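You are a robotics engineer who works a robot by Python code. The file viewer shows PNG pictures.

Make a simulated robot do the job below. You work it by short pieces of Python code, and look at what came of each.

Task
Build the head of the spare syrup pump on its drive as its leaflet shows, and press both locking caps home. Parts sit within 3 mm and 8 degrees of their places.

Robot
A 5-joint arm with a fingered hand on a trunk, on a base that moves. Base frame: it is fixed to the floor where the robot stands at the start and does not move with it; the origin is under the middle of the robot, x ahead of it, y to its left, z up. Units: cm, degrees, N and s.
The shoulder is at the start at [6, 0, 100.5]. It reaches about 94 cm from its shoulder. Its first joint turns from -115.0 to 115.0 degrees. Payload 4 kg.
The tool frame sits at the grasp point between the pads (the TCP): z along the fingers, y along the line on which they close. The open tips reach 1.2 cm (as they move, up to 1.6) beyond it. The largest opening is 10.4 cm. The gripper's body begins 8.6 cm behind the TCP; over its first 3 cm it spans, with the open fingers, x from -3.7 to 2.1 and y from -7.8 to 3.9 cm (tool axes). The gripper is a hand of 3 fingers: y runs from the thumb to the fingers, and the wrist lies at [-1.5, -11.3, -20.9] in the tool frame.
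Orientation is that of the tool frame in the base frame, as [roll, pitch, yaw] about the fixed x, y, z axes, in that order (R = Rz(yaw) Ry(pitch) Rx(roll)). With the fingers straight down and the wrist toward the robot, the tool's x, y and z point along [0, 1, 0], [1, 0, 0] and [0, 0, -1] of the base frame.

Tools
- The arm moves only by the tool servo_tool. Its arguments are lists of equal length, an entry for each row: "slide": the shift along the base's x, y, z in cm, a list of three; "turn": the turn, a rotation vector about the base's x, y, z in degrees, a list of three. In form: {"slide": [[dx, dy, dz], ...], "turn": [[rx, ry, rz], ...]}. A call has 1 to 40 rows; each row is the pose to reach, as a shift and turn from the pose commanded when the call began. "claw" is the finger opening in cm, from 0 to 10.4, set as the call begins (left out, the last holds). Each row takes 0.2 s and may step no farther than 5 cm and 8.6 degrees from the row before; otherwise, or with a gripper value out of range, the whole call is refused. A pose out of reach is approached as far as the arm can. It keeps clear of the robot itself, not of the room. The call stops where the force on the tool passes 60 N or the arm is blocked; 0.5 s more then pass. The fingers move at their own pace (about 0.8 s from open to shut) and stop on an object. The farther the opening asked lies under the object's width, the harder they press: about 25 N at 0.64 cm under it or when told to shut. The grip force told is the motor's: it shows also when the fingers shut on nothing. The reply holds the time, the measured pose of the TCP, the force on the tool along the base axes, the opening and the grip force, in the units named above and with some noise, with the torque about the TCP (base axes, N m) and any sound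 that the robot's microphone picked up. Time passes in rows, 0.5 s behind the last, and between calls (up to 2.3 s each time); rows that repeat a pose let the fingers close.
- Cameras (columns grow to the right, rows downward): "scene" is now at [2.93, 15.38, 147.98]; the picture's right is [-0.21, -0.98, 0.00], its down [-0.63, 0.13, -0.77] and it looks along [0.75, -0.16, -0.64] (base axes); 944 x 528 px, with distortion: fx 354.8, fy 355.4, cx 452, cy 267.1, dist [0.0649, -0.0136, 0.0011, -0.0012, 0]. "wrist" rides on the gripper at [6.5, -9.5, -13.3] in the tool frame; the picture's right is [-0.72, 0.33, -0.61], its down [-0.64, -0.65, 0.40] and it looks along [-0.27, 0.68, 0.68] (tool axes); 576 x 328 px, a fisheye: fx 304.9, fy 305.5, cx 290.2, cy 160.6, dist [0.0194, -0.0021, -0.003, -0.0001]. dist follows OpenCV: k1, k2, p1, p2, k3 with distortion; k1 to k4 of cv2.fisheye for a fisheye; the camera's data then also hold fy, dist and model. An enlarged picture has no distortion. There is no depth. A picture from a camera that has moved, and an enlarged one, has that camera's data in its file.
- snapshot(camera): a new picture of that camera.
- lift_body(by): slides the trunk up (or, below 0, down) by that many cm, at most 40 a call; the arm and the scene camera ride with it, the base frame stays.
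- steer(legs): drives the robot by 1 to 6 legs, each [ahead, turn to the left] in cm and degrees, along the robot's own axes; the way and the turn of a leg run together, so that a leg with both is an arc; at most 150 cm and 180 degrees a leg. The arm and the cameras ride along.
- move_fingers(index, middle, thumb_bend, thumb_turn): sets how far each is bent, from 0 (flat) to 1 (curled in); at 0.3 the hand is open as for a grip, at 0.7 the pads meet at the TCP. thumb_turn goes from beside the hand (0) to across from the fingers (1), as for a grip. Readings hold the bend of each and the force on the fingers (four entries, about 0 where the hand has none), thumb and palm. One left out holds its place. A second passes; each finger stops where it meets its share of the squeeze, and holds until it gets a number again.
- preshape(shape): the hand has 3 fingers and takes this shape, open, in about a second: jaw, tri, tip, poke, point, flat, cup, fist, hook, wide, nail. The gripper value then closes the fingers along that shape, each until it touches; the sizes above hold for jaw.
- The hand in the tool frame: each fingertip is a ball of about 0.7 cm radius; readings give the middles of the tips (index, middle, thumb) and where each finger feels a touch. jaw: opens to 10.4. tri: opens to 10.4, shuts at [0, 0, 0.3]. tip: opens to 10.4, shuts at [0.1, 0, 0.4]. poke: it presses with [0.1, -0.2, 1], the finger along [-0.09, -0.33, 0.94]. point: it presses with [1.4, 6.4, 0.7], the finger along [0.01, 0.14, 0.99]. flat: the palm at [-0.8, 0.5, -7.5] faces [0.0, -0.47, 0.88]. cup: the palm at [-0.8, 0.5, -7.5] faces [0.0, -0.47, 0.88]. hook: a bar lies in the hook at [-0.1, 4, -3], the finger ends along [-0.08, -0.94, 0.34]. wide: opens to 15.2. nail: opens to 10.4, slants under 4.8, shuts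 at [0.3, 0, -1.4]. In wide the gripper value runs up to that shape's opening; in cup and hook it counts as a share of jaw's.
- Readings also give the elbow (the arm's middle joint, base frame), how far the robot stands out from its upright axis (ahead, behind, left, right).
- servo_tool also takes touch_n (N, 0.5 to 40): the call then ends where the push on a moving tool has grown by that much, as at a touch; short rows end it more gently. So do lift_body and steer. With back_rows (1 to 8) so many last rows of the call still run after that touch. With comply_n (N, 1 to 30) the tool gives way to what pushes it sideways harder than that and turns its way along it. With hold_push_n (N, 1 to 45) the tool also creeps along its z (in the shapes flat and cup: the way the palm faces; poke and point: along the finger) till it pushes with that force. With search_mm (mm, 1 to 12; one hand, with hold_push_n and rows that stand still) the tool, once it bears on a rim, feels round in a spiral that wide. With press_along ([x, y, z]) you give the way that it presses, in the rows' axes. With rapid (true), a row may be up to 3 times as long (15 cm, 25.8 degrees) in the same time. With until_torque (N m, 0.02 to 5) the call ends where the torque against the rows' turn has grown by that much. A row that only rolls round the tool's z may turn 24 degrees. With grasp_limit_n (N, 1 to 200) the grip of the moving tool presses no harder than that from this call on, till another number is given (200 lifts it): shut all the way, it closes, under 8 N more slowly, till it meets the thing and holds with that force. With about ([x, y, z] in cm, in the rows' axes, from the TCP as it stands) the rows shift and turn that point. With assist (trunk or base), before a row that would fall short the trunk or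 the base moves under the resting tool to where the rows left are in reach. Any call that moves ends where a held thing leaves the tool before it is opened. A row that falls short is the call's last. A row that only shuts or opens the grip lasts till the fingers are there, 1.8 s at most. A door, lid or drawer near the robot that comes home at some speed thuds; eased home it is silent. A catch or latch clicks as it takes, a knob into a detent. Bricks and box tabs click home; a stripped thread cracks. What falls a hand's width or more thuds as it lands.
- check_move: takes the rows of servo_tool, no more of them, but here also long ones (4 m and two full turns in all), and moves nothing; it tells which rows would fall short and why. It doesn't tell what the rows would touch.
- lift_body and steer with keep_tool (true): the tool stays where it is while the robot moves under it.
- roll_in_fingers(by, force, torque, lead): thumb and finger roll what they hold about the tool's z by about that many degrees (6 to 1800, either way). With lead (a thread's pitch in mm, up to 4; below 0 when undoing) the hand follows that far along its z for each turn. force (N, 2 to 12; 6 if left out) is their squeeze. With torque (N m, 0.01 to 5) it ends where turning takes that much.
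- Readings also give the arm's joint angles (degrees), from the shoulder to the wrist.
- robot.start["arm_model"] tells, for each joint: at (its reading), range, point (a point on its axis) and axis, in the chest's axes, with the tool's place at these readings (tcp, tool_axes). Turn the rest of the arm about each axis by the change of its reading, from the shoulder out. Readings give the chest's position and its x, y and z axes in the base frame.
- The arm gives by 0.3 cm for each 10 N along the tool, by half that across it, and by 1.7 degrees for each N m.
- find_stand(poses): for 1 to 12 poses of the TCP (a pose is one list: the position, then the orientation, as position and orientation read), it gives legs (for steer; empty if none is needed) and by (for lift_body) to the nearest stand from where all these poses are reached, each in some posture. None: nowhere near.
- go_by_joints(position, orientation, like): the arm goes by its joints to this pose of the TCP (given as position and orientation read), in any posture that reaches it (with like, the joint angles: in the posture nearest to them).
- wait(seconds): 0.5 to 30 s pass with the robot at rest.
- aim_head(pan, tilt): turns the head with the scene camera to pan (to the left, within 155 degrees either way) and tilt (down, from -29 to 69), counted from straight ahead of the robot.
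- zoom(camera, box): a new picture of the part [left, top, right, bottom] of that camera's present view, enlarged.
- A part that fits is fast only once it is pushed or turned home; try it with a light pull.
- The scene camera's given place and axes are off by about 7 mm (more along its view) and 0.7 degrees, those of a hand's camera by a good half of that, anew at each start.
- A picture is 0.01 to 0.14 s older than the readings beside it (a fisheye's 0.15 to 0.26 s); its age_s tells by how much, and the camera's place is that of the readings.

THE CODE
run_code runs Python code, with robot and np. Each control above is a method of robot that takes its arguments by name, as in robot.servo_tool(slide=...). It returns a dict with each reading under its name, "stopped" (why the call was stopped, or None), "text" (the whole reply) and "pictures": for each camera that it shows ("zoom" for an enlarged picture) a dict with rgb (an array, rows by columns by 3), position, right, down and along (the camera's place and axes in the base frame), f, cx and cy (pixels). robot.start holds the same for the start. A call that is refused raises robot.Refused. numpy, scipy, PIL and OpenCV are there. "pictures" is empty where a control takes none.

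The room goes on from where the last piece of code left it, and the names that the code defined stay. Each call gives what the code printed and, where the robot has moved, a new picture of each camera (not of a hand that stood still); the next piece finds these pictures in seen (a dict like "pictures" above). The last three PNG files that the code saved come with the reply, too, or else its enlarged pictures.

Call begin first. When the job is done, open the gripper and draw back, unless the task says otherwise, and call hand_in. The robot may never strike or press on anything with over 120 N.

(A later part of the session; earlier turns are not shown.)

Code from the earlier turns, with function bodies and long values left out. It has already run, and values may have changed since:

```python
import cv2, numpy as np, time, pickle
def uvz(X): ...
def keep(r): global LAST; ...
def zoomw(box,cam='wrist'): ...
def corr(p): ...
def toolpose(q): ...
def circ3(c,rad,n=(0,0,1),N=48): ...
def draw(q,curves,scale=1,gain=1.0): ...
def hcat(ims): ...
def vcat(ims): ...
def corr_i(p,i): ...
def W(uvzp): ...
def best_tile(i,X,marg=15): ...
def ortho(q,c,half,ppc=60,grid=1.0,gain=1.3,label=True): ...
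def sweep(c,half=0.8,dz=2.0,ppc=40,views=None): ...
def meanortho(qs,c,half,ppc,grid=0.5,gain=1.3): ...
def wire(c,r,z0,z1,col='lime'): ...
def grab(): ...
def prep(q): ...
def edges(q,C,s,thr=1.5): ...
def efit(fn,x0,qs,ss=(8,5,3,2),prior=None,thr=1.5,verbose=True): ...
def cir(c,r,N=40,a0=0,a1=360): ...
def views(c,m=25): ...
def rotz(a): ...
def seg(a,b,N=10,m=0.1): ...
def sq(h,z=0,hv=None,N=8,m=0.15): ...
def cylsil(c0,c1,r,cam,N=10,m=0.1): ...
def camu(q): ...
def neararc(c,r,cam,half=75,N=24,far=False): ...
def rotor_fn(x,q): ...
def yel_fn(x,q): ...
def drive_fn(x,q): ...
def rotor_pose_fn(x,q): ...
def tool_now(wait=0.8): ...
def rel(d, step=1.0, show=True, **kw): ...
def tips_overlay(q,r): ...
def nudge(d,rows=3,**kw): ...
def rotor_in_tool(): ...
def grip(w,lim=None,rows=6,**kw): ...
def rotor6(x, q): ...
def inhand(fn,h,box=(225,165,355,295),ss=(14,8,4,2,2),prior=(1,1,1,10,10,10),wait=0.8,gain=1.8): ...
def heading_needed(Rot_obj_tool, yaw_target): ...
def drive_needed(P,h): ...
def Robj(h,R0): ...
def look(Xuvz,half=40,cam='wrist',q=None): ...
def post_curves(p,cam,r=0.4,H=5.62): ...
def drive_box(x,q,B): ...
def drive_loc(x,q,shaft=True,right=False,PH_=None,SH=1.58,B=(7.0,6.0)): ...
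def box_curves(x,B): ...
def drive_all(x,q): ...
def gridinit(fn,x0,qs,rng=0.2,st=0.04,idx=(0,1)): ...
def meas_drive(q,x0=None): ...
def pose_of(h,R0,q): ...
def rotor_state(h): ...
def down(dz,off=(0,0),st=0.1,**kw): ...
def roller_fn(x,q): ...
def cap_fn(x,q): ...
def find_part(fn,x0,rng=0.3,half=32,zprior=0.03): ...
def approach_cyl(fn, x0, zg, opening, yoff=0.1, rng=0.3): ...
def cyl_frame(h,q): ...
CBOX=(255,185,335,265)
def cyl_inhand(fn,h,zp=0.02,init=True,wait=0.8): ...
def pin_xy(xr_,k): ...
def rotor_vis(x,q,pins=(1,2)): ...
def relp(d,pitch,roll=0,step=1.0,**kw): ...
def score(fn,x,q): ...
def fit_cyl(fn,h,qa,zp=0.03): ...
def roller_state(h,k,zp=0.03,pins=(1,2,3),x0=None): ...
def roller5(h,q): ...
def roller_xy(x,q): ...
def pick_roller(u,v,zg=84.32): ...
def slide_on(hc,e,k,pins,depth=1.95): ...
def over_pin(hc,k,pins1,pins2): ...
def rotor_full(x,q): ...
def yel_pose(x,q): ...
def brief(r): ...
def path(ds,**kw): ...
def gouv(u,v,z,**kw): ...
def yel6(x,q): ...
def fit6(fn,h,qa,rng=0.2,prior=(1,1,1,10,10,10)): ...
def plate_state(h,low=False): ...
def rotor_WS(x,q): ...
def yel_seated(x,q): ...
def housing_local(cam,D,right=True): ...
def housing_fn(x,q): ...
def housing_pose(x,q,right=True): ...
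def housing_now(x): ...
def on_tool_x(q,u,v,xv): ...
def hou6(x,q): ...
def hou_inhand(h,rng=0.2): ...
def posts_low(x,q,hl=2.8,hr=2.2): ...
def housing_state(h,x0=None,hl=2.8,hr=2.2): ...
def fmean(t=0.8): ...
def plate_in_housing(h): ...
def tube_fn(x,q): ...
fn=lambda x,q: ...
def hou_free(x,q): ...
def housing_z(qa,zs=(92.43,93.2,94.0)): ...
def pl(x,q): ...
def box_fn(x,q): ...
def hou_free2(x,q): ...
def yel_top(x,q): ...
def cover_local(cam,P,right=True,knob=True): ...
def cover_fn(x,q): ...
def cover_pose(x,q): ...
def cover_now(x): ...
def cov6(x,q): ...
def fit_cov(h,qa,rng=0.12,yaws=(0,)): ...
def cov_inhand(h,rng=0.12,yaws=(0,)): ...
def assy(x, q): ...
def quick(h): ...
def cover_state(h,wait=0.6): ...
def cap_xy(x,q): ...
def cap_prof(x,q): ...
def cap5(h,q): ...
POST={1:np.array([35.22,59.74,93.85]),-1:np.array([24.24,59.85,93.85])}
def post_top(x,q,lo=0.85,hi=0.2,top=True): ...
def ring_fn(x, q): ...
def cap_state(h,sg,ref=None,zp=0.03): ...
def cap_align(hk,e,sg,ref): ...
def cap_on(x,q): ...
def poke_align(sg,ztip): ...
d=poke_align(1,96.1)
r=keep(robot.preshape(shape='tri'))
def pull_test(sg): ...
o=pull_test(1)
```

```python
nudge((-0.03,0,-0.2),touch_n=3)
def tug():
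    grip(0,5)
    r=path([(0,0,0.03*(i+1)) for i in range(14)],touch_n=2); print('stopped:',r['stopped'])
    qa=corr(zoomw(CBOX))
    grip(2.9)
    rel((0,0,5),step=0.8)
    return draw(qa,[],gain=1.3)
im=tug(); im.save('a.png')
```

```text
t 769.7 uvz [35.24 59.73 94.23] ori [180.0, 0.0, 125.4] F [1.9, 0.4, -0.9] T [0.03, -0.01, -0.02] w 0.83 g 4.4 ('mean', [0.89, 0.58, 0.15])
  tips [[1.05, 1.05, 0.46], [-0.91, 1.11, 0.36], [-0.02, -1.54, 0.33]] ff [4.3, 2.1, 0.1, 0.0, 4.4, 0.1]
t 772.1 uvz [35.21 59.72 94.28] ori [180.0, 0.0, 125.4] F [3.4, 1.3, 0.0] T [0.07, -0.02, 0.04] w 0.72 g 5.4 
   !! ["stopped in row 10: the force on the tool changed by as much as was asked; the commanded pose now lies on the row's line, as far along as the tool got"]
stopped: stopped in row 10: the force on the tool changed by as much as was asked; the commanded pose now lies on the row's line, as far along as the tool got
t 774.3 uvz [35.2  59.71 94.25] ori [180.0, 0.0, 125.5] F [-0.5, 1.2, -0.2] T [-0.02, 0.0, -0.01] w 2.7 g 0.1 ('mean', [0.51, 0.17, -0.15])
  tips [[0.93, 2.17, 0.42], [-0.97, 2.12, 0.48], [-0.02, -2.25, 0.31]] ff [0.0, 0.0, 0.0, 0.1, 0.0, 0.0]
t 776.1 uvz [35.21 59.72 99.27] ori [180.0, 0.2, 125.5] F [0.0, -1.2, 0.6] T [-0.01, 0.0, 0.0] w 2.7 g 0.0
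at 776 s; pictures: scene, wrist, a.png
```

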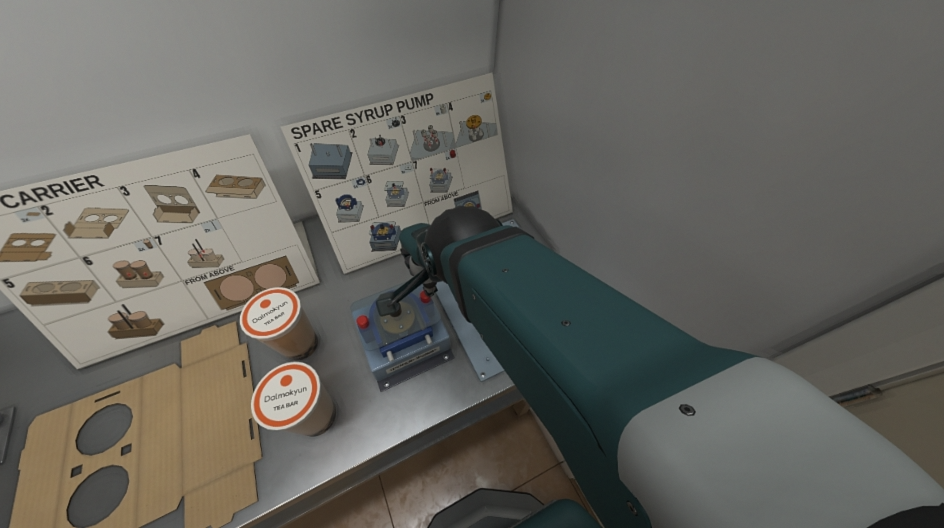

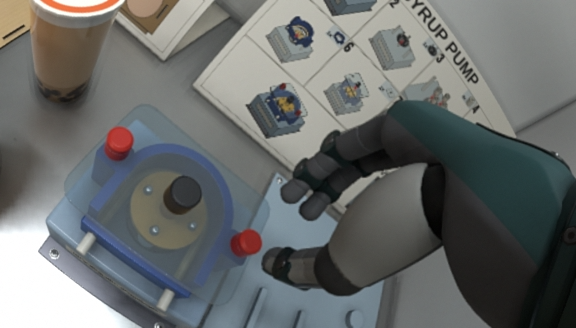

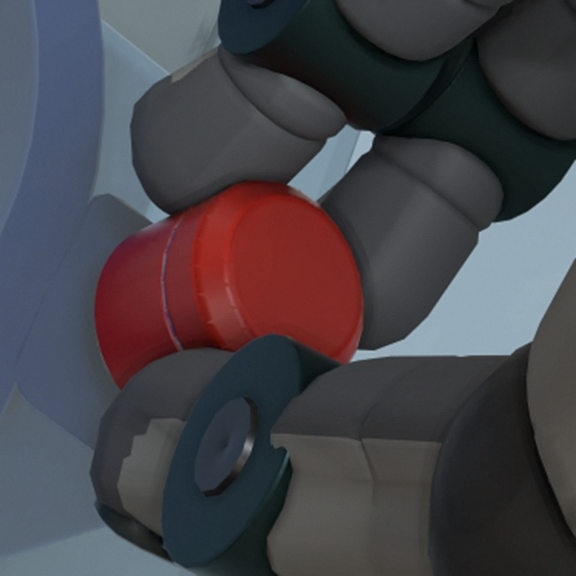

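```python
o=pull_test(-1)
r,q,Pt,Rt=tool_now(); print(uvz(Pt))
if uvz(Pt)[2]>94.42: nudge((0,0,94.3-uvz(Pt)[2]),touch_n=3)
o.append(tug()); hcat(o).save('a.png')
```

```text
t 778.0 uvz [24.28 59.82 99.16] ori [179.9, 0.1, 137.2] F [1.1, 0.2, -0.4] T [0.02, -0.02, 0.02] w 2.7 g 0.1 
fit [24.386, 59.728, 94.364] n 52 med 0.37
t 781.2 uvz [24.28 59.82 94.35] ori [179.9, 0.0, 137.0] F [-0.4, -0.3, 0.8] T [0.03, 0.01, -0.05] w 2.7 g 0.0 
fit [24.328, 59.907, 94.361] n 53 med 0.32
d [ 0.02  0.09 -0.02]
[24.31 59.82 94.28]
t 784.6 uvz [24.28 59.83 94.34] ori [179.9, 0.0, 137.0] F [1.2, 0.6, 0.1] T [0.04, -0.01, -0.03] w 0.89 g 4.6 ('mean', [0.36, 0.42, -0.05])
  tips [[0.91, 1.09, 0.52], [-0.81, 1.2, 0.4], [-0.06, -1.44, 0.32]] ff [3.2, 2.6, 0.1, 0.0, 4.7, 0.0]
t 785.8 uvz [24.29 59.85 94.35] ori [179.9, 0.0, 137.0] F [-1.2, 0.2, -0.1] T [0.04, -0.01, -0.02] w 0.85 g 5.4 
   !! ["stopped in row 3: the force on the tool changed by as much as was asked; the commanded pose now lies on the row's line, as far along as the tool got"]
stopped: stopped in row 3: the force on the tool changed by as much as was asked; the commanded pose now lies on the row's line, as far along as the tool got
t 788.0 uvz [24.31 59.85 94.37] ori [179.9, 0.0, 137.0] F [0.4, -0.3, -0.4] T [-0.03, 0.02, -0.01] w 2.97 g 0.1 ('mean', [-0.16, 0.32, 0.01])
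  tips [[0.88, 2.14, 0.46], [-0.81, 2.2, 0.39], [-0.01, -2.2, 0.29]] ff [0.0, 0.0, 0.1, 0.0, 0.1, 0.1]
t 789.6 uvz [24.28 59.72 99.32] ori [-179.7, 0.0, 136.9] F [0.5, 0.4, -0.1] T [0.03, 0.0, 0.0] w 2.97 g 0.2
at 790 s; pictures: scene, wrist, a.png
```

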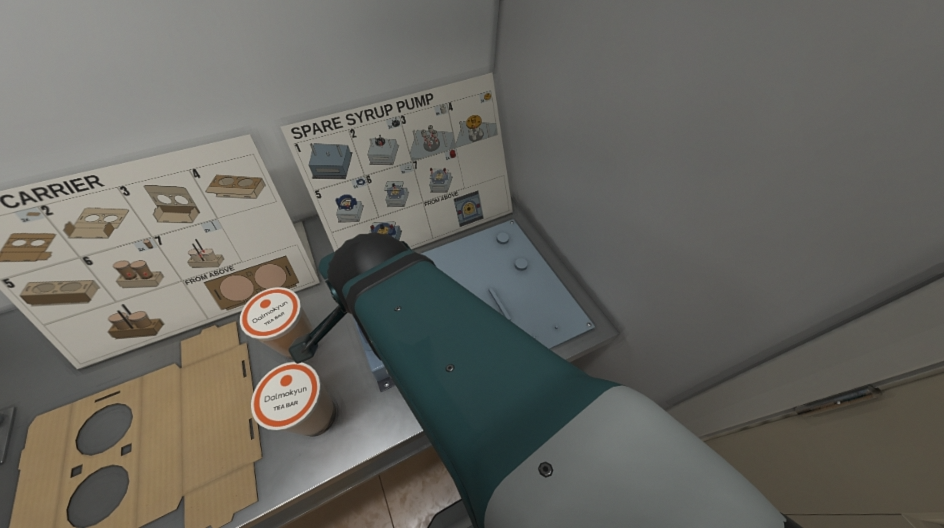

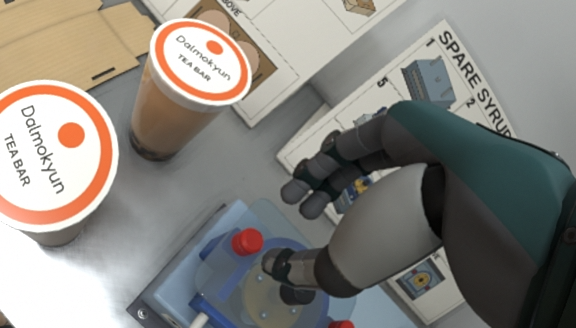

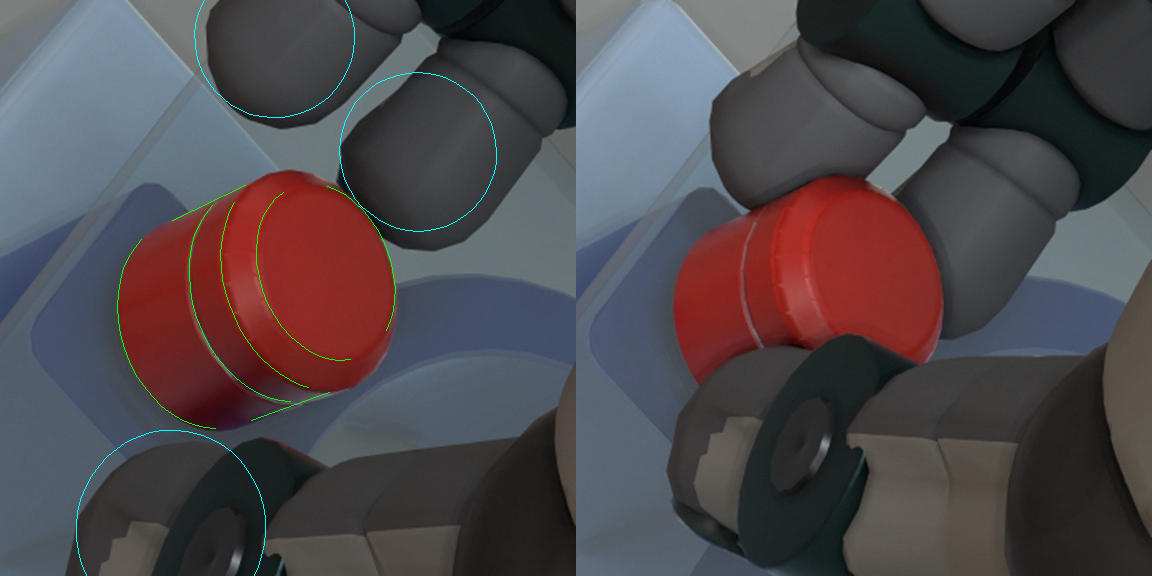

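```python
o=pull_test(-1)
r,q,Pt,Rt=tool_now(); print(uvz(Pt))
if uvz(Pt)[2]>94.42: nudge((0,0,94.3-uvz(Pt)[2]),touch_n=3)
grip(0,5)
for i in range(6):
    r=path([(0,0,0.06)]*6); print(r.get('mean force'))
    if r['mean force'][2]<-1.8: break
qa=corr(zoomw(CBOX)); o.append(draw(qa,[],gain=1.3))
grip(2.9)
rel((0,0,5),step=0.8)
hcat(o).save('a.png')
```

```text
t 790.8 uvz [24.33 60.   98.85] ori [179.8, 0.3, 137.3] F [0.0, -0.2, -0.6] T [-0.02, 0.0, -0.02] w 2.97 g 0.0 
fit [24.226, 59.856, 94.548] n 50 med 0.31
t 793.9 uvz [24.09 59.74 94.26] ori [179.9, -0.1, 137.0] F [-0.7, 0.4, 0.0] T [-0.01, -0.03, 0.0] w 2.97 g 0.2 
fit [24.25, 59.95, 94.414] n 54 med 0.31
d [ 0.14  0.09 -0.08]
fit [24.324, 59.932, 94.363] n 52 med 0.36
d [ 0.1   0.06 -0.25]
[24.43 60.03 94.37]
t 800.3 uvz [24.33 59.96 94.56] ori [179.9, 0.1, 136.8] F [1.7, 1.4, 0.7] T [0.0, -0.01, 0.0] w 0.92 g 3.4 ('mean', [0.42, 0.38, 0.14])
  tips [[0.94, 1.16, 0.36], [-0.88, 0.92, 0.46], [-0.01, -1.58, 0.35]] ff [3.1, 1.7, 0.1, 0.0, 3.2, 0.1]
t 801.7 uvz [24.34 59.95 94.56] ori [179.9, 0.1, 136.8] F [0.1, 1.6, 0.8] T [-0.02, -0.02, -0.01] w 0.91 g 4.1 ('mean', [0.96, 0.93, 0.36])
[0.96, 0.93, 0.36]
t 803.0 uvz [24.5  59.98 94.49] ori [180.0, 0.1, 136.8] F [-0.4, 1.7, -1.6] T [0.0, 0.0, 0.01] w 0.87 g 3.6 ('mean', [-0.06, 1.18, -1.28])
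[-0.06, 1.18, -1.28]
t 804.3 uvz [24.46 59.97 94.5 ] ori [179.9, 0.1, 136.8] F [0.9, 0.3, -1.8] T [0.07, -0.03, 0.0] w 0.93 g 5.1 ('mean', [1.41, 1.05, -2.19])
[1.41, 1.05, -2.19]
t 806.3 uvz [24.32 59.79 94.68] ori [180.0, 0.0, 137.1] F [0.0, -0.3, 0.3] T [0.03, 0.02, -0.03] w 2.98 g 0.2 ('mean', [0.42, 0.04, -0.45])
  tips [[0.95, 2.16, 0.37], [-0.79, 2.15, 0.43], [-0.03, -2.22, 0.32]] ff [0.0, 0.0, 0.1, 0.1, 0.0, 0.0]
t 808.1 uvz [24.3  59.71 99.57] ori [180.0, -0.1, 137.1] F [0.4, 0.2, 0.1] T [0.03, -0.03, -0.01] w 2.98 g 0.1
at 808 s; pictures: scene, wrist, a.png
```

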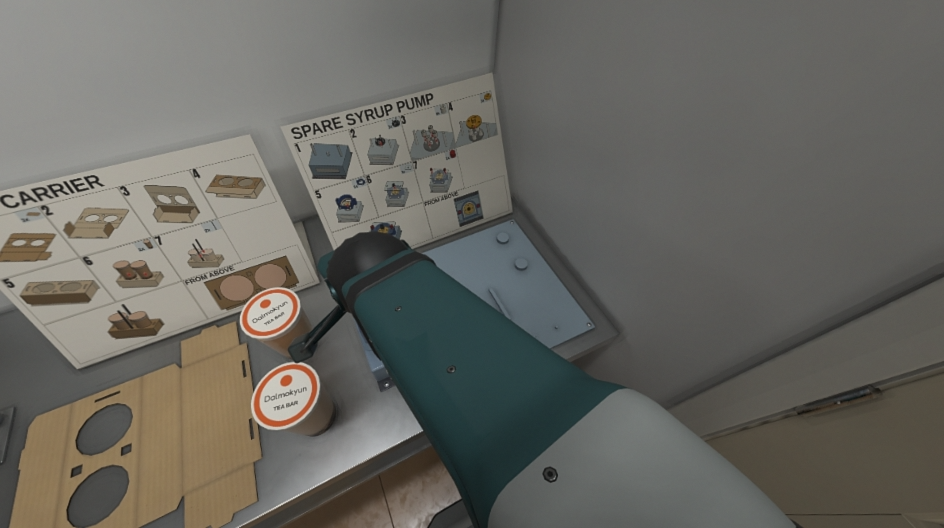

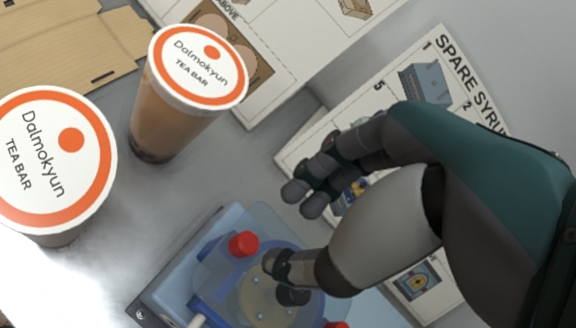

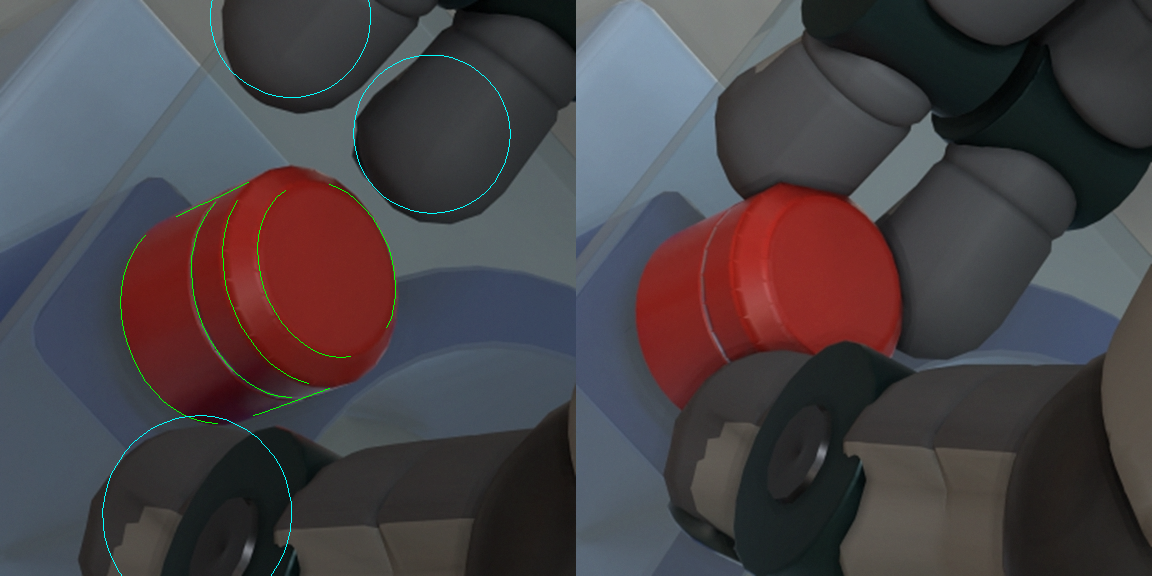

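```python
gouv(24.3,59.7,101)
gouv(39,61,101)
r,q,Pt,Rt=tool_now()
q1=look((29.7,59.2,92),100,q=q)
im1=draw(q1,[],gain=1.3)
gouv(50,56,104)
grip(6,200)
from PIL import Image
z1=robot.zoom(camera='scene',box=[340,270,470,400])['pictures']['zoom']['rgb']
z2=robot.zoom(camera='scene',box=[290,75,520,275])['pictures']['zoom']['rgb']
im1.save('a.png'); Image.fromarray(np.asarray(z1).astype('uint8')).save('b.png'); Image.fromarray(np.asarray(z2).astype('uint8')).save('c.png')
```

```text
t 809.3 uvz [ 24.25  59.96 100.98] ori [179.9, 0.0, 137.1] F [0.4, -0.5, 0.1] T [-0.03, -0.01, -0.01] w 2.98 g 0.0 
t 811.4 uvz [ 38.93  60.86 100.96] ori [-179.8, 0.1, 121.7] F [-0.3, 0.4, 0.3] T [0.01, -0.01, 0.0] w 2.98 g 0.0 
t 814.3 uvz [ 49.91  56.06 103.84] ori [180.0, -0.2, 108.7] F [-0.1, 0.6, -0.1] T [0.03, 0.02, 0.0] w 2.98 g 0.1 
t 816.2 uvz [ 50.11  55.89 103.89] ori [-179.9, -0.1, 108.7] F [0.1, -0.5, -0.6] T [0.01, 0.0, -0.01] w 5.85 g 0.0 ('mean', [-0.09, 0.01, -0.25])
  tips [[0.92, 3.69, 0.32], [-0.81, 3.75, 0.41], [-0.05, -3.83, 0.28]] ff [0.0, 0.0, 0.0, 0.0, 0.0, 0.1]
at 816 s; pictures: scene, wrist, a.png, b.png, c.png
```

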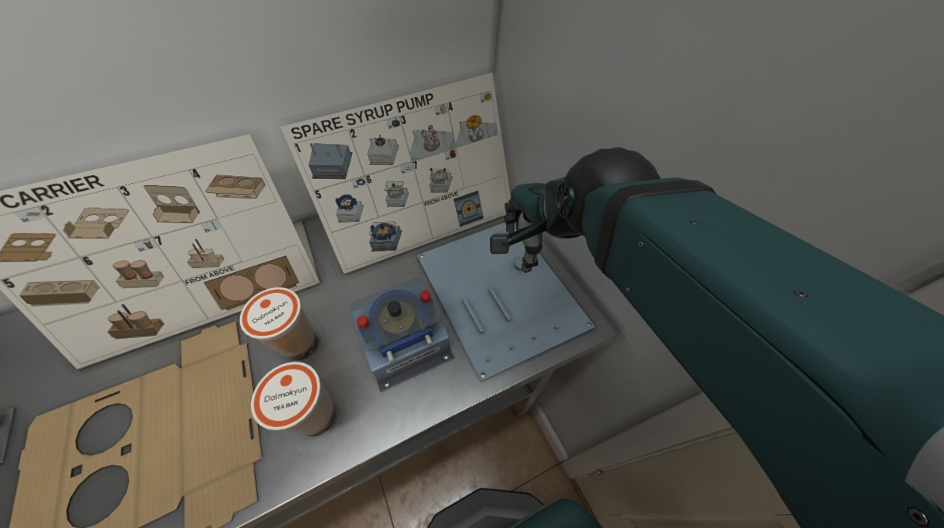

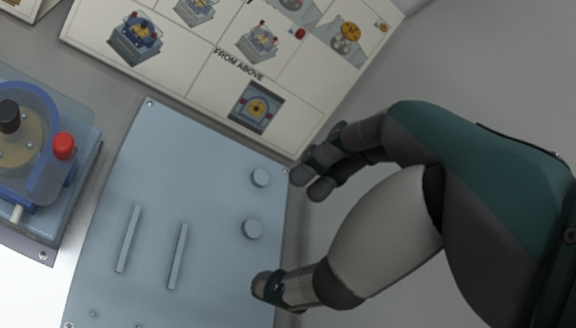

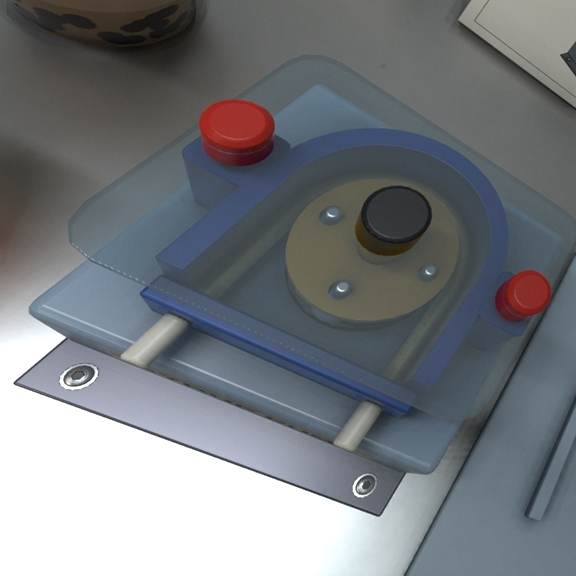

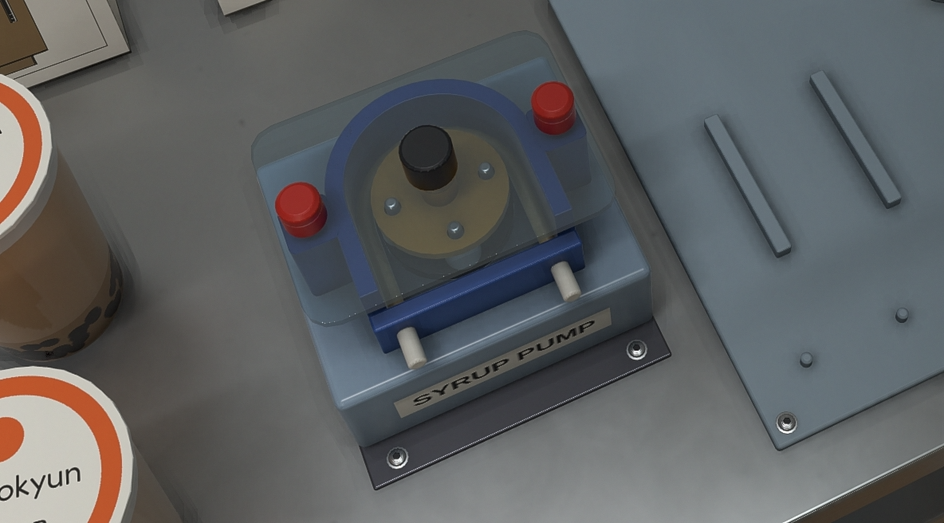

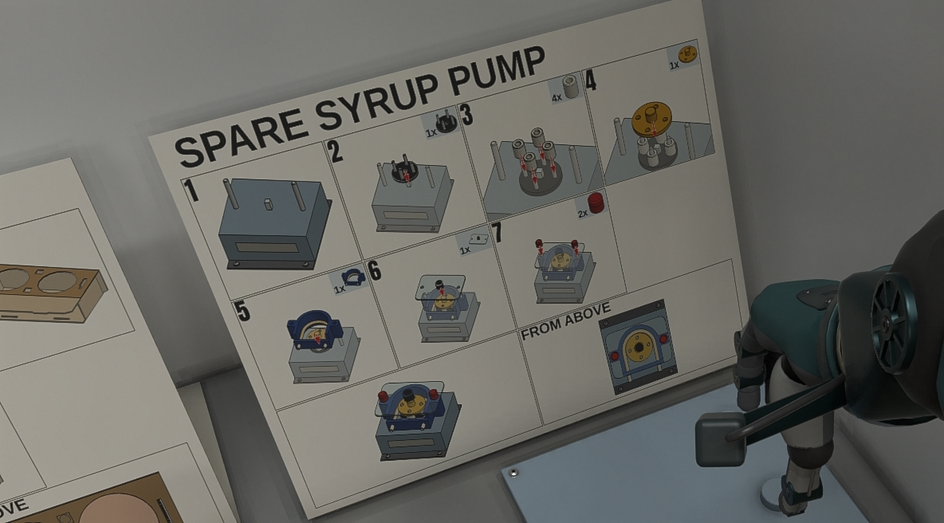

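Request:
hand_in()

```text
Handed in.
```

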